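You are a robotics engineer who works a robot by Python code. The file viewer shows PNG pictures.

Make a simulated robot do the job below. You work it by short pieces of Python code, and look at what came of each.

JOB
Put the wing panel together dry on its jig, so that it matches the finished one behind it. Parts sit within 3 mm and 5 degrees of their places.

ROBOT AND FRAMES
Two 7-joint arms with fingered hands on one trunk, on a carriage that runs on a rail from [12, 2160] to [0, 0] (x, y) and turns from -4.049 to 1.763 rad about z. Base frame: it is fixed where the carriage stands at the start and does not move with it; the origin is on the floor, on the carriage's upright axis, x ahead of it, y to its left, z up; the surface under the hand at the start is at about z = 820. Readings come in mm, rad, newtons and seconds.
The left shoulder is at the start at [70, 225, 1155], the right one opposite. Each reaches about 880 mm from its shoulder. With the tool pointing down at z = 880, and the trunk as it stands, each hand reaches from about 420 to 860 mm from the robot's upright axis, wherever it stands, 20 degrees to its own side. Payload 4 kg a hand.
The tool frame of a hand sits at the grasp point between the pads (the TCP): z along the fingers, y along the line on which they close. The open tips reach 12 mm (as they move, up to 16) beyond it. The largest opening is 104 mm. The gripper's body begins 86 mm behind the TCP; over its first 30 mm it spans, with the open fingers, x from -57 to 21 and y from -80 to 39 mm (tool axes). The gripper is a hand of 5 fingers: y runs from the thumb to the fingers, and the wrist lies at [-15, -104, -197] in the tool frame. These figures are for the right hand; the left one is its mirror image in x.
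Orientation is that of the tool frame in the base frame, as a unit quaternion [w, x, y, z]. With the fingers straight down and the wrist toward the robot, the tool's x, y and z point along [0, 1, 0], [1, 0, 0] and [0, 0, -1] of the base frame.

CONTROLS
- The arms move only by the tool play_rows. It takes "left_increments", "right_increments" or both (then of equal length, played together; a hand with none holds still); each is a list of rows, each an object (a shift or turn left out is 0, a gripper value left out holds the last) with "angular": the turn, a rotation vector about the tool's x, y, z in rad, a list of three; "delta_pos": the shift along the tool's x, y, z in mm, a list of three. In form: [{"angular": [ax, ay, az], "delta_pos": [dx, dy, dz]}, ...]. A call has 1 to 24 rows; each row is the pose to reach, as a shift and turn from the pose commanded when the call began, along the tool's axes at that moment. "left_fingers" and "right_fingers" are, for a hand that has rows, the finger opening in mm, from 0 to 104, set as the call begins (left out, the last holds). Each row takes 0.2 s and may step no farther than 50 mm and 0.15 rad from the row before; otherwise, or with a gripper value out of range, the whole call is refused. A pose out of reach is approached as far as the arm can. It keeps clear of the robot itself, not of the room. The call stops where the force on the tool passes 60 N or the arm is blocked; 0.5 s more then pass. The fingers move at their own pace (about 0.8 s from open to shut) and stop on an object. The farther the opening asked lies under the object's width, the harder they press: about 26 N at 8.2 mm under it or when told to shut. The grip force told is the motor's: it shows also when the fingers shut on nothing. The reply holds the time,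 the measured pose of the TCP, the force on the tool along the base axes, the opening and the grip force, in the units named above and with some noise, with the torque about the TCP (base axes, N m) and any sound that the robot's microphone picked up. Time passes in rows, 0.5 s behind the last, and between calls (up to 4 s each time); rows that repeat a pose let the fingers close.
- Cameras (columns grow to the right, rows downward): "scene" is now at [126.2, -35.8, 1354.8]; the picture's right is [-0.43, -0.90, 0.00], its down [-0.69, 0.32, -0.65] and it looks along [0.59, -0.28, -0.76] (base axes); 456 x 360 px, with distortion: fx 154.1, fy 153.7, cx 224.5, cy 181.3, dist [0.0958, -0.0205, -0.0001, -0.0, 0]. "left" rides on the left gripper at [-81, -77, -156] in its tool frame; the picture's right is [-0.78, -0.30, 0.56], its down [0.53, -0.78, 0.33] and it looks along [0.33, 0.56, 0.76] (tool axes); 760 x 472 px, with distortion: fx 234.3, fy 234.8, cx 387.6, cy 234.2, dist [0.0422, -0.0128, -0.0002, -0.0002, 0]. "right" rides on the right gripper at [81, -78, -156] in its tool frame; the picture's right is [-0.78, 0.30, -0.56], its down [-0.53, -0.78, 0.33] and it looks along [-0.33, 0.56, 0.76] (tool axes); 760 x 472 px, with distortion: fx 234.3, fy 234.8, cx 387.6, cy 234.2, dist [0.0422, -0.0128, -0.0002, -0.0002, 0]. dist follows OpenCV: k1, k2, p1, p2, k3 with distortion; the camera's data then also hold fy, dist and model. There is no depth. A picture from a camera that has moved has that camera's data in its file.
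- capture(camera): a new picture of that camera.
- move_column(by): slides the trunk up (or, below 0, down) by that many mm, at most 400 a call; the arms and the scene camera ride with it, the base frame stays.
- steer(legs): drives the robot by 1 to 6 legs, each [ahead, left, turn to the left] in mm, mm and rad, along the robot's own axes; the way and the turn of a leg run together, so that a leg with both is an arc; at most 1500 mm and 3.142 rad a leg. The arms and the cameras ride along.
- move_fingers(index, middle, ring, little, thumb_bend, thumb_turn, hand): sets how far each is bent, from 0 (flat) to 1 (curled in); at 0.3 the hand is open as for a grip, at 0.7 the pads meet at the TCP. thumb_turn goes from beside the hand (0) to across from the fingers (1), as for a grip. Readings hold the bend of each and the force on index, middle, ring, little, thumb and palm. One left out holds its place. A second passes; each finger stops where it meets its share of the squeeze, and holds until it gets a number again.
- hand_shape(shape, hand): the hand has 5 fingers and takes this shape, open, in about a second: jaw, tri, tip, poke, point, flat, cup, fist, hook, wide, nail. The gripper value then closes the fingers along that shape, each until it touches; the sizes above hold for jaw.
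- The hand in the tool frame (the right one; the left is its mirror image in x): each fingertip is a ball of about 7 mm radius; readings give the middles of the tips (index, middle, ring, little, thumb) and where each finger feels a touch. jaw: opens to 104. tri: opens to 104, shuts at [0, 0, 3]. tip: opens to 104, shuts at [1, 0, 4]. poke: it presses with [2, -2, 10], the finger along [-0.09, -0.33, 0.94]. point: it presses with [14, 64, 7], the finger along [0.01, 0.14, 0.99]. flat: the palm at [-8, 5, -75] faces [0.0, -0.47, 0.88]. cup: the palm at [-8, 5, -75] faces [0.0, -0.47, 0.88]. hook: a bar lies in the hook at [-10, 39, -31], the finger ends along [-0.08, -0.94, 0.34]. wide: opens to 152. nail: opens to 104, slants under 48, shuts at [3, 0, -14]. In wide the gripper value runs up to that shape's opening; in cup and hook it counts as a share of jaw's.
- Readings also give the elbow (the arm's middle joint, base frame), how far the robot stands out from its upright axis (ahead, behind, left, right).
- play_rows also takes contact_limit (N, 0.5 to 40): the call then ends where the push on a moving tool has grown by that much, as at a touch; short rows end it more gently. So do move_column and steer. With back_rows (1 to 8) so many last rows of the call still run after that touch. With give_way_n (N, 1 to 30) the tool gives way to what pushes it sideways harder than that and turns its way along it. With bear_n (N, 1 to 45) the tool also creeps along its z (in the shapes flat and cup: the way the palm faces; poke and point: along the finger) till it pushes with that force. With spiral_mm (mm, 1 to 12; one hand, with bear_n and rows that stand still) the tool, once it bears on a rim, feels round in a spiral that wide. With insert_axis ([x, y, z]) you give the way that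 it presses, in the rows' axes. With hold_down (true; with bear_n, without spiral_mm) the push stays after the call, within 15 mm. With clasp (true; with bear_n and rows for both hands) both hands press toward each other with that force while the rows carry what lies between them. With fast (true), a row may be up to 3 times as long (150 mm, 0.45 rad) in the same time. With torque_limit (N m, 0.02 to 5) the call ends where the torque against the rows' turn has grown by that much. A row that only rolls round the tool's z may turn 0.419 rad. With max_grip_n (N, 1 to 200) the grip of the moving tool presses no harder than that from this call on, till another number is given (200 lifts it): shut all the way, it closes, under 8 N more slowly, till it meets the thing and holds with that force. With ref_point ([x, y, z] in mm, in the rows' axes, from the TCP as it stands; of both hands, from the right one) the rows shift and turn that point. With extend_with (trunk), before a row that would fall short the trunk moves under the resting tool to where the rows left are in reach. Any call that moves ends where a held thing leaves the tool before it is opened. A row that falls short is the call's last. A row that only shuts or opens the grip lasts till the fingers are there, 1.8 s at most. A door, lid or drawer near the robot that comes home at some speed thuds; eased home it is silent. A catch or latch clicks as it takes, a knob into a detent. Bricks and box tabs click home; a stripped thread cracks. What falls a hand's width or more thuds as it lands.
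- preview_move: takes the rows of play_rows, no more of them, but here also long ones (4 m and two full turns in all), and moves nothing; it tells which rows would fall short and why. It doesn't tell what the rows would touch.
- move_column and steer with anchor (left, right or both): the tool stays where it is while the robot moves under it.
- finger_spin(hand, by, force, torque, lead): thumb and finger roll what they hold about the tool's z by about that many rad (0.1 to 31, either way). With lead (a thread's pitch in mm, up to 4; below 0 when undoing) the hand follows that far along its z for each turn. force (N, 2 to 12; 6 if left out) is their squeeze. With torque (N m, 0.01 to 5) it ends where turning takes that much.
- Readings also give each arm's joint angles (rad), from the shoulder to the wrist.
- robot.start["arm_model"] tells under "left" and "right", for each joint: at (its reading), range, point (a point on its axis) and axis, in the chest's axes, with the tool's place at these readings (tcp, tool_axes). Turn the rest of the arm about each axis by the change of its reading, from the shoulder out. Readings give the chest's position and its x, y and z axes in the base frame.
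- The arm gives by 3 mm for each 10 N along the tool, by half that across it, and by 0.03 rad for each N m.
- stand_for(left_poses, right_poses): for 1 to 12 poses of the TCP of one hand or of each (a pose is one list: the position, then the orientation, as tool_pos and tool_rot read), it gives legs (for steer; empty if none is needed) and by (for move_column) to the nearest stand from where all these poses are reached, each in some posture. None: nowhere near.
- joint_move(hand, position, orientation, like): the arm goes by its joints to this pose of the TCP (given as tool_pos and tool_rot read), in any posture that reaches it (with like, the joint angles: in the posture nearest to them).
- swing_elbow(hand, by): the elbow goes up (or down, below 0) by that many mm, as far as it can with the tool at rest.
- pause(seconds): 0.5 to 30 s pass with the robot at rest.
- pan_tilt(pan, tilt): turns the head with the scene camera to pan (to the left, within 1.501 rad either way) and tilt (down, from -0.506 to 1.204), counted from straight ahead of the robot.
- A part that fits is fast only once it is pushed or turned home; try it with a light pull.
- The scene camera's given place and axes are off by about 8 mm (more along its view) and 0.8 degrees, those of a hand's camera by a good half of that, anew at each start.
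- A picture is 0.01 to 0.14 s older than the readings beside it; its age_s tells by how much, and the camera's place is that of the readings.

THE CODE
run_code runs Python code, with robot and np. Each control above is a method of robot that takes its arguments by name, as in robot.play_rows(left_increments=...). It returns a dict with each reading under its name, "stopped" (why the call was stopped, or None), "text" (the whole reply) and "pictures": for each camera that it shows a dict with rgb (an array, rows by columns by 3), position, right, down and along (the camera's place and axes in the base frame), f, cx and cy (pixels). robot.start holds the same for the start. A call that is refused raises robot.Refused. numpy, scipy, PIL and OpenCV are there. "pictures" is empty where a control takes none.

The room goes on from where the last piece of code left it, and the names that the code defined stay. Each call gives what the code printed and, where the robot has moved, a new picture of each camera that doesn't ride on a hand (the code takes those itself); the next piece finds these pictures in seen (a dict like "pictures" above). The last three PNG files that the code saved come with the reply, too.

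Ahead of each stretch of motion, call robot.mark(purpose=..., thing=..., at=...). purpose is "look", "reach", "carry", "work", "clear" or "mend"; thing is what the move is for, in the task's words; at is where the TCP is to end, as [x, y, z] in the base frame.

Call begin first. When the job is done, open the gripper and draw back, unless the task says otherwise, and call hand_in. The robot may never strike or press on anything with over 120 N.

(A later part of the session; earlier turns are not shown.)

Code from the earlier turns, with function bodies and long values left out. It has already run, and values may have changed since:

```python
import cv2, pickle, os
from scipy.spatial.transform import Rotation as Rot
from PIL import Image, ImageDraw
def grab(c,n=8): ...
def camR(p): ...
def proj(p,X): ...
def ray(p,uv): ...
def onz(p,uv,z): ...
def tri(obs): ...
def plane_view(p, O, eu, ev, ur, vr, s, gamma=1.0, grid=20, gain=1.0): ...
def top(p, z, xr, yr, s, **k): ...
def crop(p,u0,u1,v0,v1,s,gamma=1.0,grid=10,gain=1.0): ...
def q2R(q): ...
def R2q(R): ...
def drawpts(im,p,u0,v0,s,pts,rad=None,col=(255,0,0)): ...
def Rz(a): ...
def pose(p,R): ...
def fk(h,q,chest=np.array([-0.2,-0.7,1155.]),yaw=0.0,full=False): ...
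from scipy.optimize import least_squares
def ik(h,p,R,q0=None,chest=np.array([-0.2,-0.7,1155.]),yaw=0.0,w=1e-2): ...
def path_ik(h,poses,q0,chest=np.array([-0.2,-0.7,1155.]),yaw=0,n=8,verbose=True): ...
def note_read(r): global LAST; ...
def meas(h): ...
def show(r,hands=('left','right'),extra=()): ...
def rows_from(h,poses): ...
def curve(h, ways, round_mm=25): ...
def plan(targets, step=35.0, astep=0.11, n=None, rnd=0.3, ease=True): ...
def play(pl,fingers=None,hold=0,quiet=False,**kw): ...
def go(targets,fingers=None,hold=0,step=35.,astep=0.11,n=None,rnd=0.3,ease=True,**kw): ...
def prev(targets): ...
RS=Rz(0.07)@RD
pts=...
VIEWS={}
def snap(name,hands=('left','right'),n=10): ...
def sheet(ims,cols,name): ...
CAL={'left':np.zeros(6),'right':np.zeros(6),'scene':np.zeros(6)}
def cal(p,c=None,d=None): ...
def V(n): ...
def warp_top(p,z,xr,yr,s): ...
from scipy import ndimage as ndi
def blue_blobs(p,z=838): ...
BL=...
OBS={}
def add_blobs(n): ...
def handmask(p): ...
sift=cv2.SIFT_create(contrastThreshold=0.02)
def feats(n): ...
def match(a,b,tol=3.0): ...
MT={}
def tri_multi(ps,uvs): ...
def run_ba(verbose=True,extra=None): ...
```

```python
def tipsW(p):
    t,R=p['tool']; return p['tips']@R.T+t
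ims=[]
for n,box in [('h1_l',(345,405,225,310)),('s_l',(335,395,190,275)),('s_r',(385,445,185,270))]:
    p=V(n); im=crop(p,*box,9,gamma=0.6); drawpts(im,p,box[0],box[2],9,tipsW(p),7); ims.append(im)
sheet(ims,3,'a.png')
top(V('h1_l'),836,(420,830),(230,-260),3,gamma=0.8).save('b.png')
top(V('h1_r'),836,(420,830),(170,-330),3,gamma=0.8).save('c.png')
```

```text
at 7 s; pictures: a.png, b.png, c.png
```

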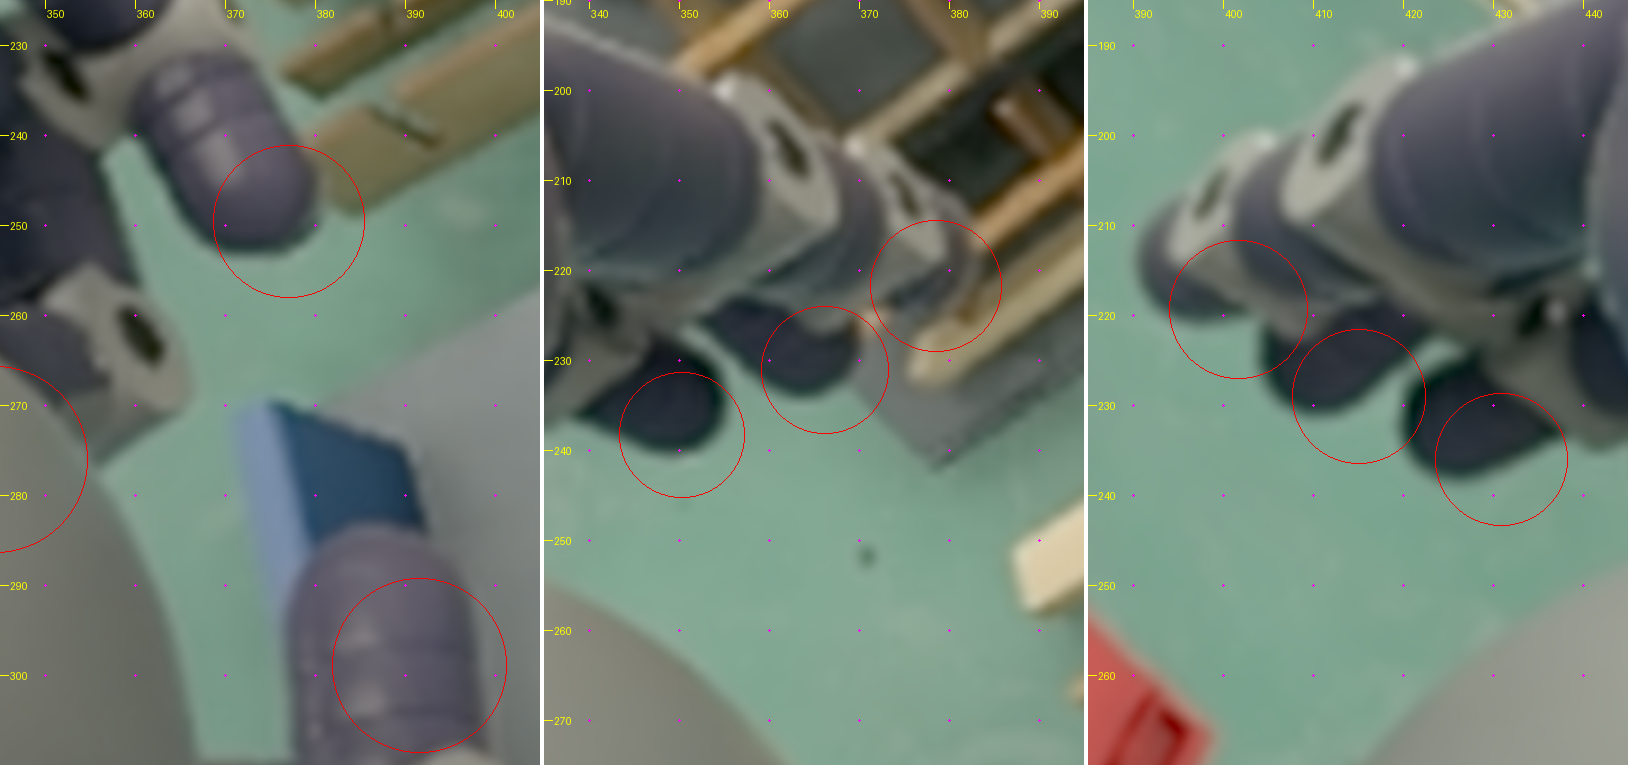

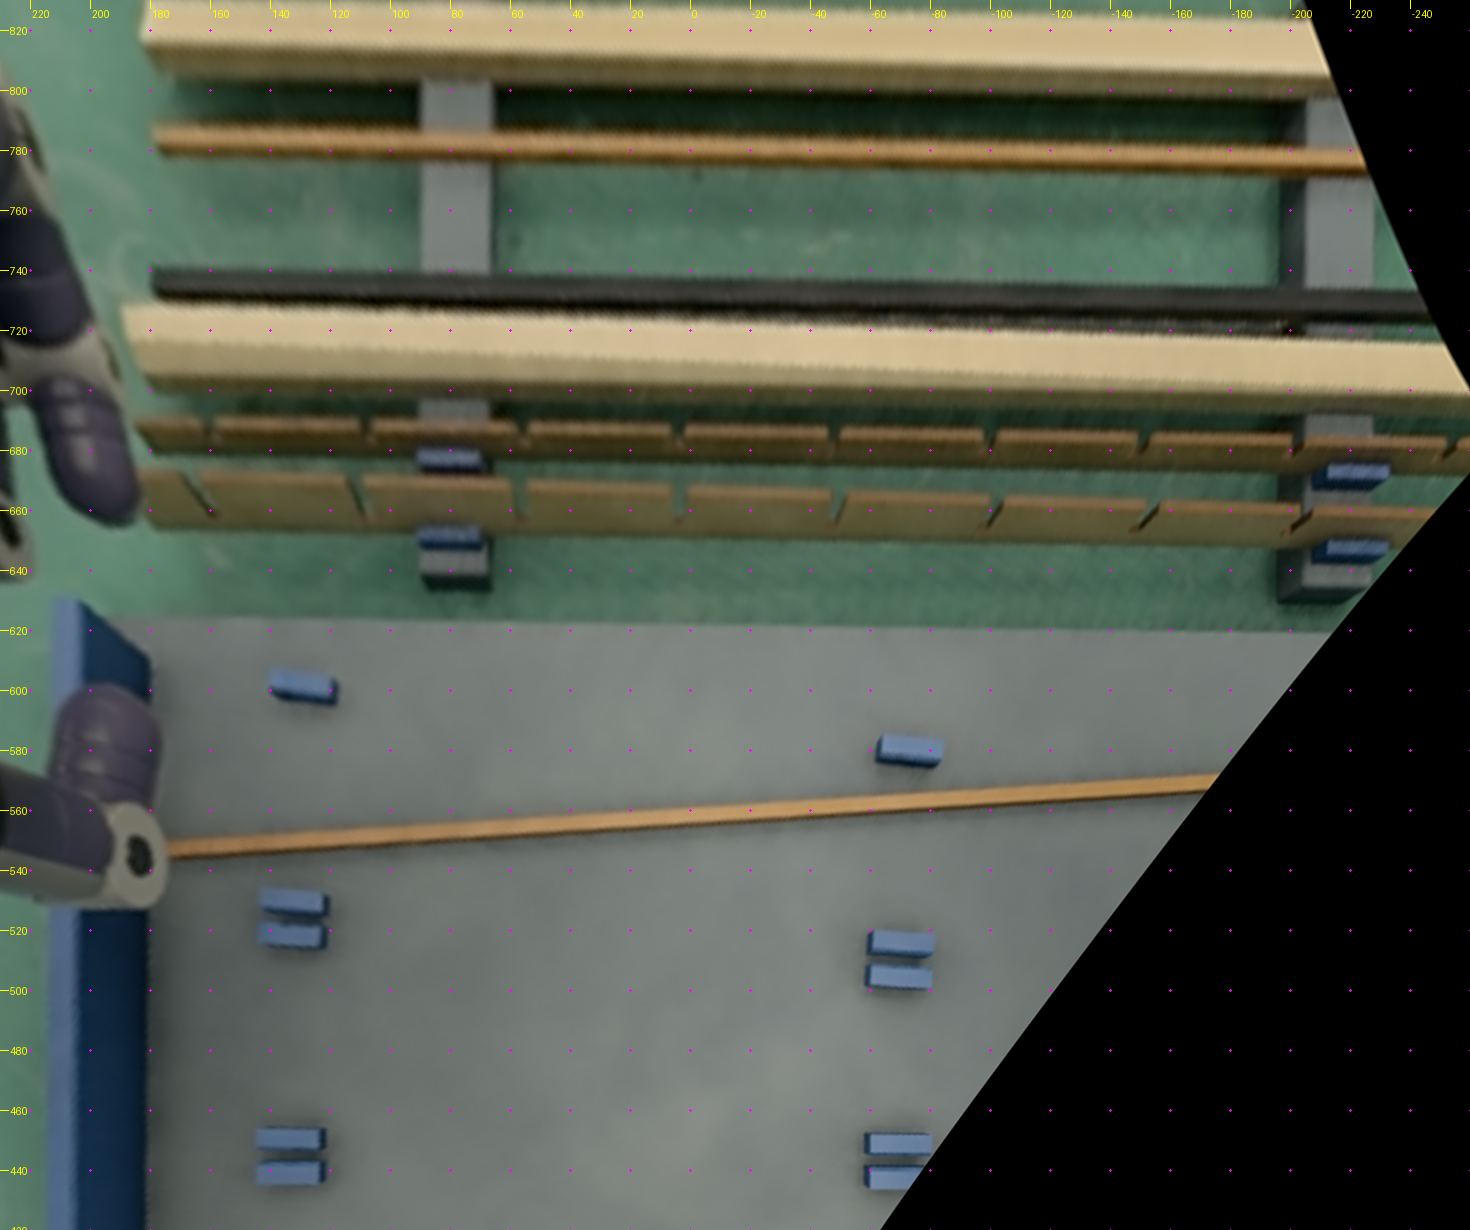

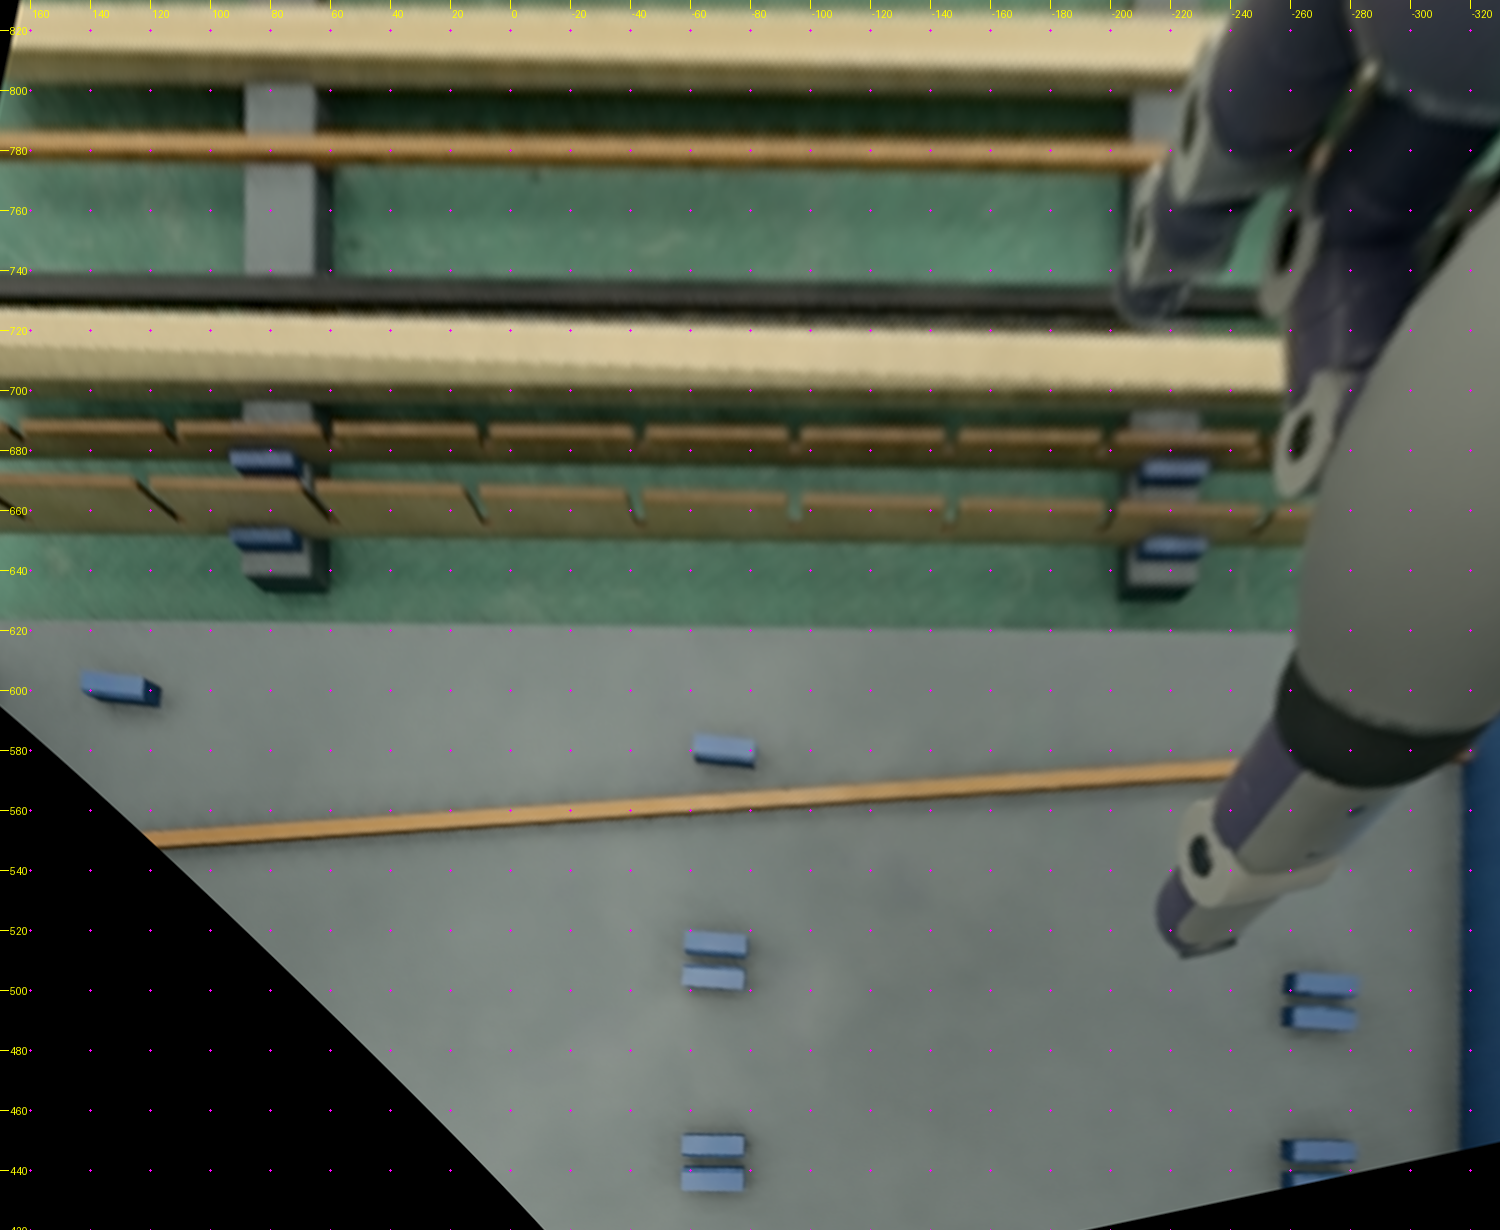

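```python
MOUNT={'left':(np.array([-80.7,-77.8,-156.]),np.array([[-0.777,-0.2965,0.5553],[0.534,-0.7777,0.3318],[0.3335,0.5544,0.7625]])),
       'right':(np.array([81.3,-77.9,-156.]),np.array([[-0.777,0.2965,-0.5553],[-0.534,-0.7777,0.3318],[-0.3335,0.5544,0.7625]]))}
for h in MOUNT:
    U,_,Vt=np.linalg.svd(MOUNT[h][1]); MOUNT[h]=(MOUNT[h][0],U@Vt)
def toolpose(p):
    t,M=MOUNT[p['cam']]; R=camR(p).T@M; return p['position']-R@t,R
TIPOBS=[('h1_l',0,(372.3,245.5)),('h1_l',4,(387,292.5)),('s_l',2,(348.3,234.2)),('s_l',1,(363.3,227.5)),('s_r',2,(426.3,231.5)),('s_r',1,(411,224.5)),('s_r',0,(397.3,214))]
def tipres(c):
    r=[]
    for n,i,uv in TIPOBS:
        p=VIEWS[n]; t,R=toolpose(p); r.append((proj(cal(p,c[p['cam']]),t+R@p['tips'][i])-uv)/0.6)
    return np.concatenate(r)
PT=run_ba(extra=tipres); print((tipres(CAL)*0.6).round(1))
for n in VIEWS:
    t,R=toolpose(VIEWS[n]); print(n,t.round(1),(t-VIEWS[n]['tool'][0]).round(1),Rot.from_matrix(R@VIEWS[n]['tool'][1].T).as_rotvec().round(4),'cmd',(t-VIEWS[n]['cmd'][0]).round(1),Rot.from_matrix(R@VIEWS[n]['cmd'][1].T).as_rotvec().round(4))
```

```text
[ 1.98100e+00 -7.62200e-01 -1.06837e+01  1.32000e-02  3.20000e-03
 -1.00000e-04] [-7.9550e-01  5.7874e+00  2.6318e+00  2.2000e-03 -6.0000e-03 -4.6000e-03]
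h1_l 81 med 0.17
h1_r 34 med 0.15
s_l 86 med 0.17
s_r 34 med 0.18
Fa_m [431.6 -70.8 846.8] {'s_l': [-0.3, 0.0], 'h1_r': [0.1, 0.2]}
Fa_r [433.  127.5 846.8] {'s_l': [0.4, -0.5], 'h1_l': [-0.2, 0.2]}
Fb_m [443.1 -70.9 846.8] {'s_l': [-0.1, 0.1], 'h1_r': [0.1, 0.0]}
Fb_r [444.5 127.7 846.8] {'s_l': [0.2, -0.2], 'h1_l': [-0.1, 0.1]}
Ra_m [497.2 -70.6 846.8] {'s_l': [-0.2, 0.1], 's_r': [0.2, 0.2], 'h1_l': [0.2, -0.1], 'h1_r': [-0.3, -0.3]}
Rb_m [508.9 -71.5 846.6] {'s_l': [-0.4, 0.3], 's_r': [-0.1, 0.2], 'h1_l': [0.2, -0.2], 'h1_r': [-0.0, -0.1]}
Ra_r [510.2 127.5 846.8] {'s_l': [0.2, -0.1], 'h1_l': [-0.1, 0.1]}
Rb_r [521.8 126.5 846.7] {'s_l': [0.3, 0.0], 'h1_l': [-0.2, -0.0]}
TE_m [572.2 -74.2 846.8] {'s_l': [-0.1, 0.5], 's_r': [-0.1, 0.3], 'h1_l': [-0.1, -0.3], 'h1_r': [0.1, 0.1]}
TE_r [592.6 124.  846.5] {'s_l': [0.5, 0.1], 'h1_l': [0.3, -0.1], 'h1_r': [-0.0, -0.4]}
Fb_t [ 441.4 -269.   846.7] {'s_r': [0.1, -0.2], 'h1_r': [-0.1, 0.1]}
Ra_t [ 484.1 -268.9  846.8] {'s_r': [0.2, -0.1], 'h1_r': [-0.2, 0.1]}
Rb_t [ 495.6 -270.1  846.9] {'s_r': [0.2, 0.0], 'h1_r': [-0.2, 0.0]}
TEtip [ 795.2 -322.9  841.2] {'s_l': [-0.0, -0.1], 's_r': [-0.1, 0.1]}
sttip [ 767.6 -319.2  842.2] {'s_l': [0.0, 0.0], 's_r': [0.0, -0.0]}
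LEtip [ 692.8 -319.2  849.7] {'s_l': [-0.0, -0.1], 's_r': [-0.1, 0.1]}
[ 0.7  0.1 -0.8  0.2  0.8  0.6  1.2  0.3  0.3 -0.9  0.1 -0.9  0.6 -0. ]
s_l [ 622.7   42.8 1132.3] [-0.5  0.2 -0.5] [-0.0003  0.0029 -0.0003] cmd [-0.7  0.5 -0.1] [-0.0003  0.0001 -0.0003]
s_r [ 435.6 -446.8 1166. ] [-0.5  1.6 -1.3] [-0.0017 -0.0016 -0.0003] cmd [-0.3  1.5 -1.2] [-0.0003 -0.0001 -0.0003]
h1_l [549.8 111.1 960.9] [-0.8  1.3  0.5] [0.0015 0.002  0.0002] cmd [-0.2  1.1  0.9] [ 0.0046 -0.0036  0.0023]
h1_r [ 565.1 -169.4  960.5] [ 0.1 -0.5  0.8] [-0.0039 -0.0024  0.0014] cmd [0.1 0.6 0.5] [-0.004   0.0004 -0.0007]
at 7 s; pictures: none, as the robot has not moved
```

```python
robot.mark(purpose='reach',thing='stringer lying on the jig',at=[547,100,880])
r=go({'left':[([547,100,880],RS)],'right':[([566,-172,880],RS)]},fingers={'left':20,'right':20})
snap('h2')
for h in 'lr':
    p=VIEWS['h2_'+h]; crop(p,0,760,0,472,2,gamma=0.8,grid=50).save(h+'.png')
    t,R=toolpose(p); print(t.round(1),(t-p['tool'][0]).round(1),Rot.from_matrix(R@p['tool'][1].T).as_rotvec().round(4),'cmd',(t-p['cmd'][0]).round(1),Rot.from_matrix(R@p['cmd'][1].T).as_rotvec().round(4),p['tips'][[0,4]])
```

```text
t 7.9 stopped: None
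  left [546.9, 100.4, 880.6] rot [ 0.001 -0.001  0.075] F [-0.1, -0.1, 0.4] T [0.0, 0.01, 0.01] gap 19.6 grip 0.0 ff [0.0, 0.0, 0.1, 0.1, 0.0, 0.0]
  right [564.5, -171.6, 879.9] rot [0.    0.003 0.068] F [-0.8, -0.3, 0.5] T [-0.01, 0.02, -0.03] gap 32.6 grip 9.9 ff [0.1, 0.0, 0.0, 0.0, 0.0, 0.0]
  * left joints allow a turn about the tool's z of [4.014, -1.745]
  * right joints allow a turn about the tool's z of [2.094, -3.665]
h2 left cam in tool [ -81.1  -76.9 -155.3] cam-cmd [ -81.3  -76.8 -155.7] [0.68   0.6746 2.5062]
h2 right cam in tool [  81.2  -78.2 -155.9] cam-cmd [  81.8  -79.1 -156. ] [ 0.6753 -0.671  -2.5089]
[548.6 100.3 880.4] [ 1.7 -0.1 -0.2] [ 0.0034 -0.0033 -0.0036] cmd [1.6 0.3 0.4] [ 0.0049 -0.0046  0.0014] [[ -3.6  17.  -14.2]
 [ -2.5 -16.1 -14.1]]
[ 564.9 -171.9  880.2] [ 0.4 -0.3  0.3] [-0.0013 -0.0044  0.0001] cmd [-1.1  0.1  0.2] [-0.0014 -0.0015 -0.002 ] [[  2.1  18.8 -13.6]
 [  2.6 -22.2 -15.2]]
at 8 s; pictures: scene, l.png, r.png
```

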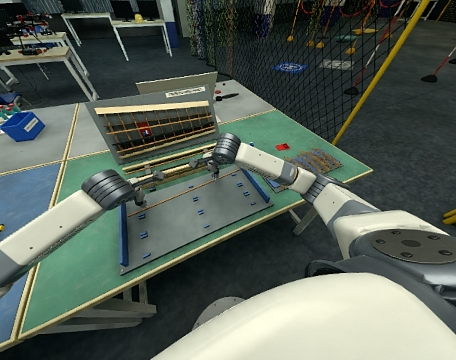

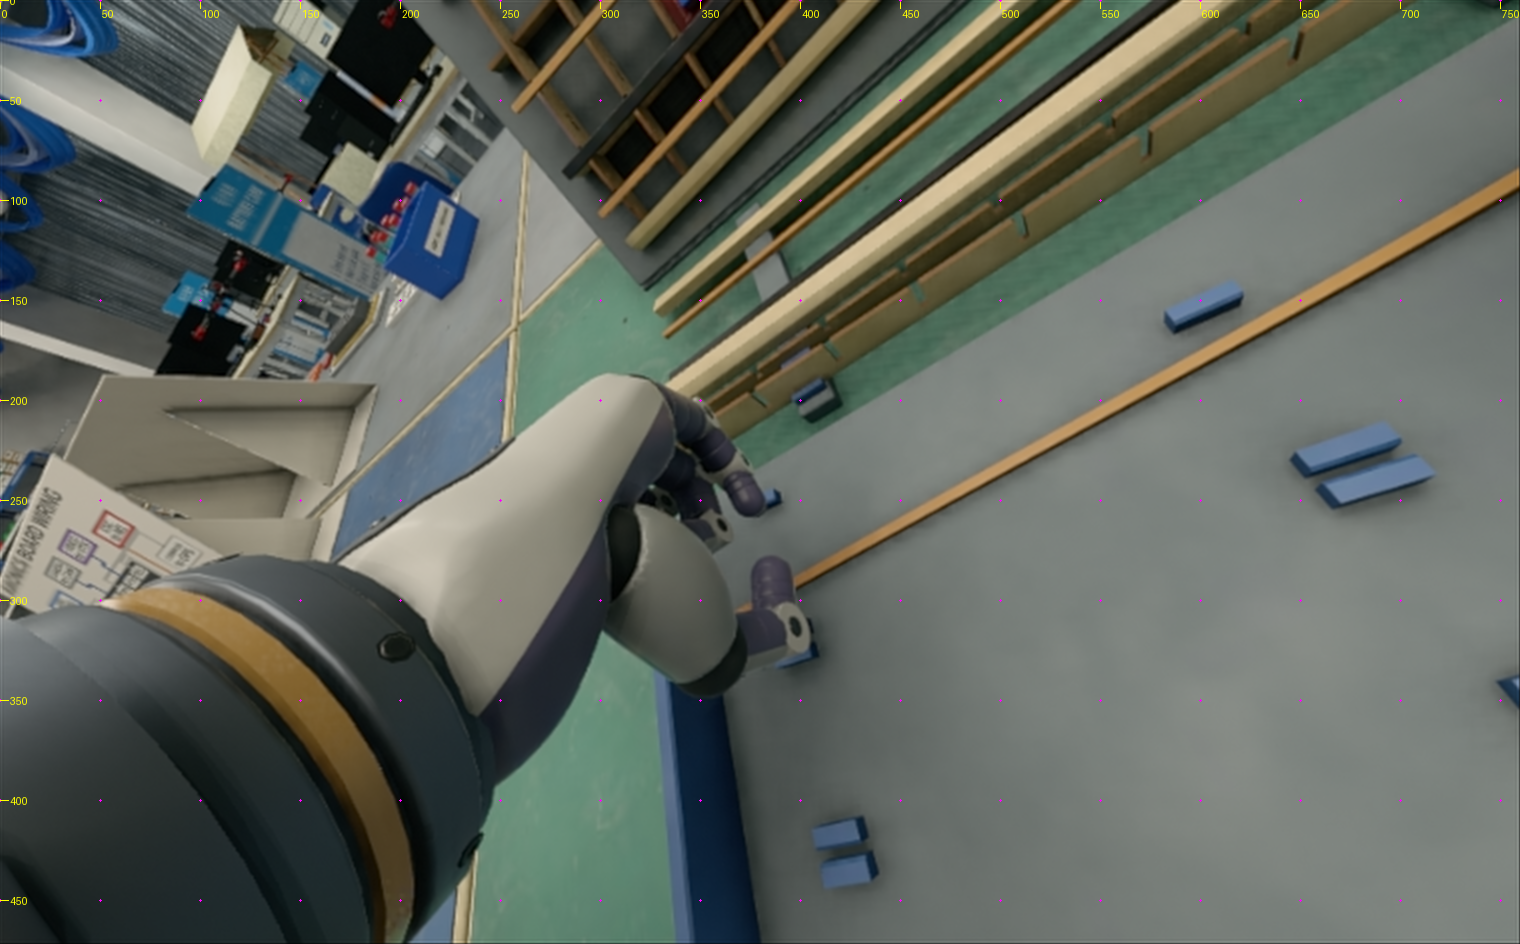

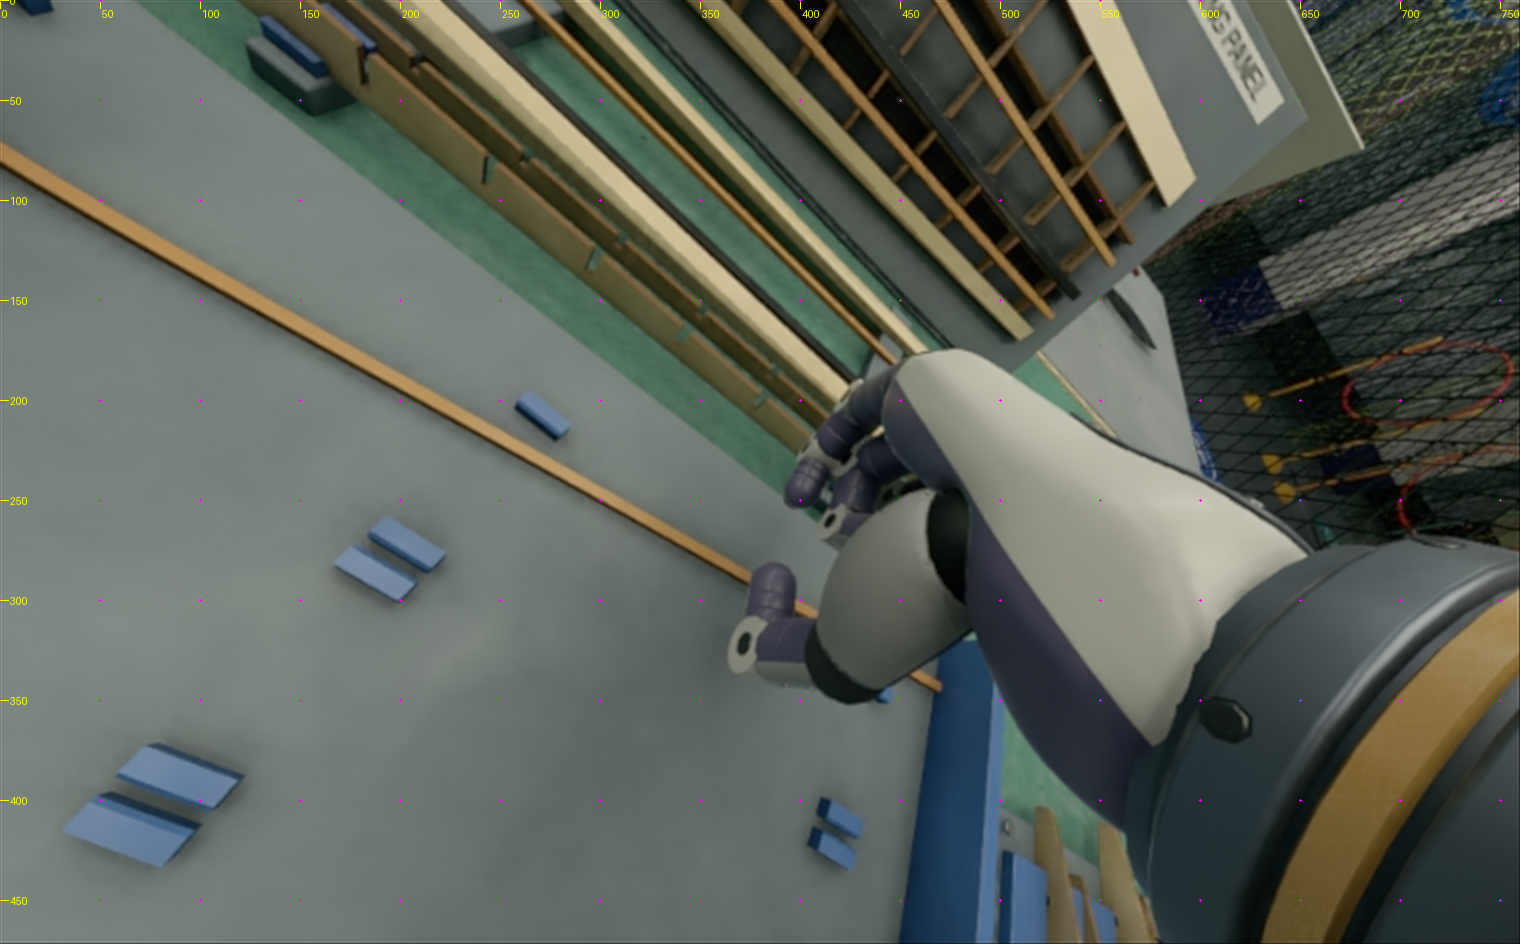

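```python
def occl_mask(p):
    # rough mask of the hand in its own picture (1 = free)
    if 'free' in p: return p['free']
    m=np.ones(p['rgb'].shape[:2],np.uint8)
    poly=np.array([(0,305),(60,285),(165,272),(255,213),(300,183),(335,187),(362,198),(390,212),(388,262),(403,280),(412,315),(430,350),(425,367),(385,358),(350,353),(300,320),(252,395),(236,472),(0,472)],float)
    if p['cam']=='right': poly=np.array([(760,270),(655,268),(590,220),(490,170),(450,176),(415,190),(386,210),(386,262),(366,282),(360,320),(340,350),(343,373),(395,366),(432,356),(484,322),(520,390),(560,420),(580,472),(760,472)],float)
    cv2.fillPoly(m,[poly.astype(np.int32)],0); m[:3]=0;m[-3:]=0;m[:,:3]=0;m[:,-3:]=0
    return m
def chan(p,w):
    key='ch'+str(tuple(w))
    if key not in p: p[key]=ndi.spline_filter(p['rgb'].astype(np.float64)@np.array(w,float),3)
    return p[key]
def edge_meas(n,A,B,inside,w,search=2.0,ds=1.5,tr=(0.12,0.88),minc=4,mask=True,p=None,maxn=40):
    # finds the edge near the segment A-B where channel w falls when leaving the side given by 'inside' (3D direction)
    raw=VIEWS[n]; p=V(n) if p is None else p; A=np.array(A,float);B=np.array(B,float)
    Lpx=np.linalg.norm(np.diff(proj(p,A+(B-A)*np.linspace(0,1,9)[:,None]),axis=0),axis=1).sum()
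    k=int(np.clip(Lpx/ds,3,maxn*4)); t=np.linspace(tr[0],tr[1],k); X=A+(B-A)*t[:,None]
    c=(X-p['position'])@camR(p).T; okz=(c[:,2]>20)&((c[:,0]**2+c[:,1]**2)/np.maximum(c[:,2],1)**2<3.9)
    uv=proj(p,X); T=proj(p,X+(B-A)/np.linalg.norm(B-A)*0.2)-uv; T/=np.linalg.norm(T,axis=1,keepdims=True)+1e-12
    N=np.stack([-T[:,1],T[:,0]],1); I=proj(p,X+np.array(inside,float)*0.2)-uv
    N*=-np.sign((N*I).sum(1))[:,None]
    H,W=raw['rgb'].shape[:2]; ok=okz&(uv[:,0]>3)&(uv[:,0]<W-4)&(uv[:,1]>3)&(uv[:,1]<H-4)
    if mask and raw['cam']!='scene':
        m=occl_mask(raw); ok[ok]&=m[uv[ok,1].round().astype(int),uv[ok,0].round().astype(int)]>0
    if ok.sum()==0: return None
    t,uv,N,T=t[ok],uv[ok],N[ok],T[ok]
    s=np.arange(-search-0.5,search+0.51,0.1); prof=0
    for o in (-0.7,0,0.7):
        Q=uv[:,None]+N[:,None]*s[None,:,None]+T[:,None]*o
        prof=prof+ndi.map_coordinates(chan(raw,w),[Q[...,1],Q[...,0]],order=3,prefilter=False,mode='nearest')/3
    g=prof[:,:-10]-prof[:,10:]; sc=s[5:-5]; i=g.argmax(1); gm=g.max(1)
    ok=(i>0)&(i<len(sc)-1)&(gm>minc)
    if ok.sum()<2: return None
    i=np.clip(i,1,len(sc)-2); a=np.arange(len(i)); den=g[a,i-1]-2*g[a,i]+g[a,i+1]
    off=sc[i]+0.05*(g[a,i-1]-g[a,i+1])/np.where(np.abs(den)<1e-9,-1e-9,den)
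    return dict(n=n,t=t[ok],uv=(uv+N*off[:,None])[ok],N=N[ok],off=off[ok],g=gm[ok])
WB=(0,0,1); WL=(.33,.34,.33); WO=(1,0,-1); WR=(1,0,0); WBL=(-1,0,1)
def jig_model(P):
    E={}; zb=P['zb']; z0=P['z0']
    for k in BL:
        row=k.split('_')[0]; ang=P['a_'+row[0]]; d=np.array([np.sin(ang),np.cos(ang),0]); nrm=np.array([np.cos(ang),-np.sin(ang),0])
        c=np.array([P[k+'x'],P[k+'y'],zb]); Lh=P['Lb']/2; Wh=P['Wb']/2
        if row in('Fa','Ra','LE'): E[k+'_o']=(c-nrm*Wh-d*Lh,c-nrm*Wh+d*Lh,nrm,WB,1.5)
        else: E[k+'_o']=(c+nrm*Wh-d*Lh,c+nrm*Wh+d*Lh,-nrm,WB,1.5)
        E[k+'_p']=(c+d*Lh-nrm*Wh*.8,c+d*Lh+nrm*Wh*.8,-d,WB,1.5); E[k+'_m']=(c-d*Lh-nrm*Wh*.8,c-d*Lh+nrm*Wh*.8,d,WB,1.5)
    def hl(name,x,a,z,y0,y1,ins,w,s=2.0): E[name]=(np.array([x+a*y0,y0,z]),np.array([x+a*y1,y1,z]),np.array(ins,float),w,s)
    hl('back',P['back'],P['a_B'],z0,-300,170,(-1,0,0),(1,-1.2,0.6),3)
    hl('st_far',P['st']+P['st_w']/2,P['a_S'],P['st_z'],-300,165,(-1,0,0),WO,2)
    hl('st_near',P['st']-P['st_w']/2,P['a_S'],P['st_z'],-300,165,(1,0,0),WR,2)
    return E
JP={'zb':846.,'z0':841.,'Lb':20.,'Wb':6.5,'a_F':0.008,'a_R':0.066,'a_L':-0.03,'a_T':0.10,'a_B':0.0095,'back':612.,'st':549.,'a_S':-0.063,'st_w':5.,'st_z':845.}
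for k in BL:
    if k in PT: JP[k+'x'],JP[k+'y']=PT[k][:2]
JP['Fa_tx'],JP['Fa_ty']=429.9,-269; JP['TE_tx'],JP['TE_ty']=552,-272; JP['LE_tx'],JP['LE_ty']=380,-270; JP['LE_mx'],JP['LE_my']=372,-70;JP['LE_rx'],JP['LE_ry']=365,128
def overlay(n,E,box,s,gamma=0.8,col=(255,0,0),p=None):
    p=V(n) if p is None else p; im=crop(p,*box,s,gamma=gamma,grid=20); d=ImageDraw.Draw(im)
    for k,e in E.items():
        X=e[0]+(e[1]-e[0])*np.linspace(0,1,25)[:,None]; c=(X-p['position'])@camR(p).T
        ok=(c[:,2]>20)&((c[:,0]**2+c[:,1]**2)/np.maximum(c[:,2],1)**2<4)
        uv=(proj(p,X[ok])-[box[0],box[2]])*s
        if len(uv)>1: d.line([tuple(x) for x in uv],fill=col)
    return im
E=jig_model(JP)
overlay('h2_r',E,(0,480,0,472),3).save('a.png');overlay('h2_l',E,(380,760,0,472),3).save('b.png');overlay('s_r',E,(0,300,0,345),4).save('c.png')
```

```text
at 8 s; pictures: a.png, b.png, c.png
```

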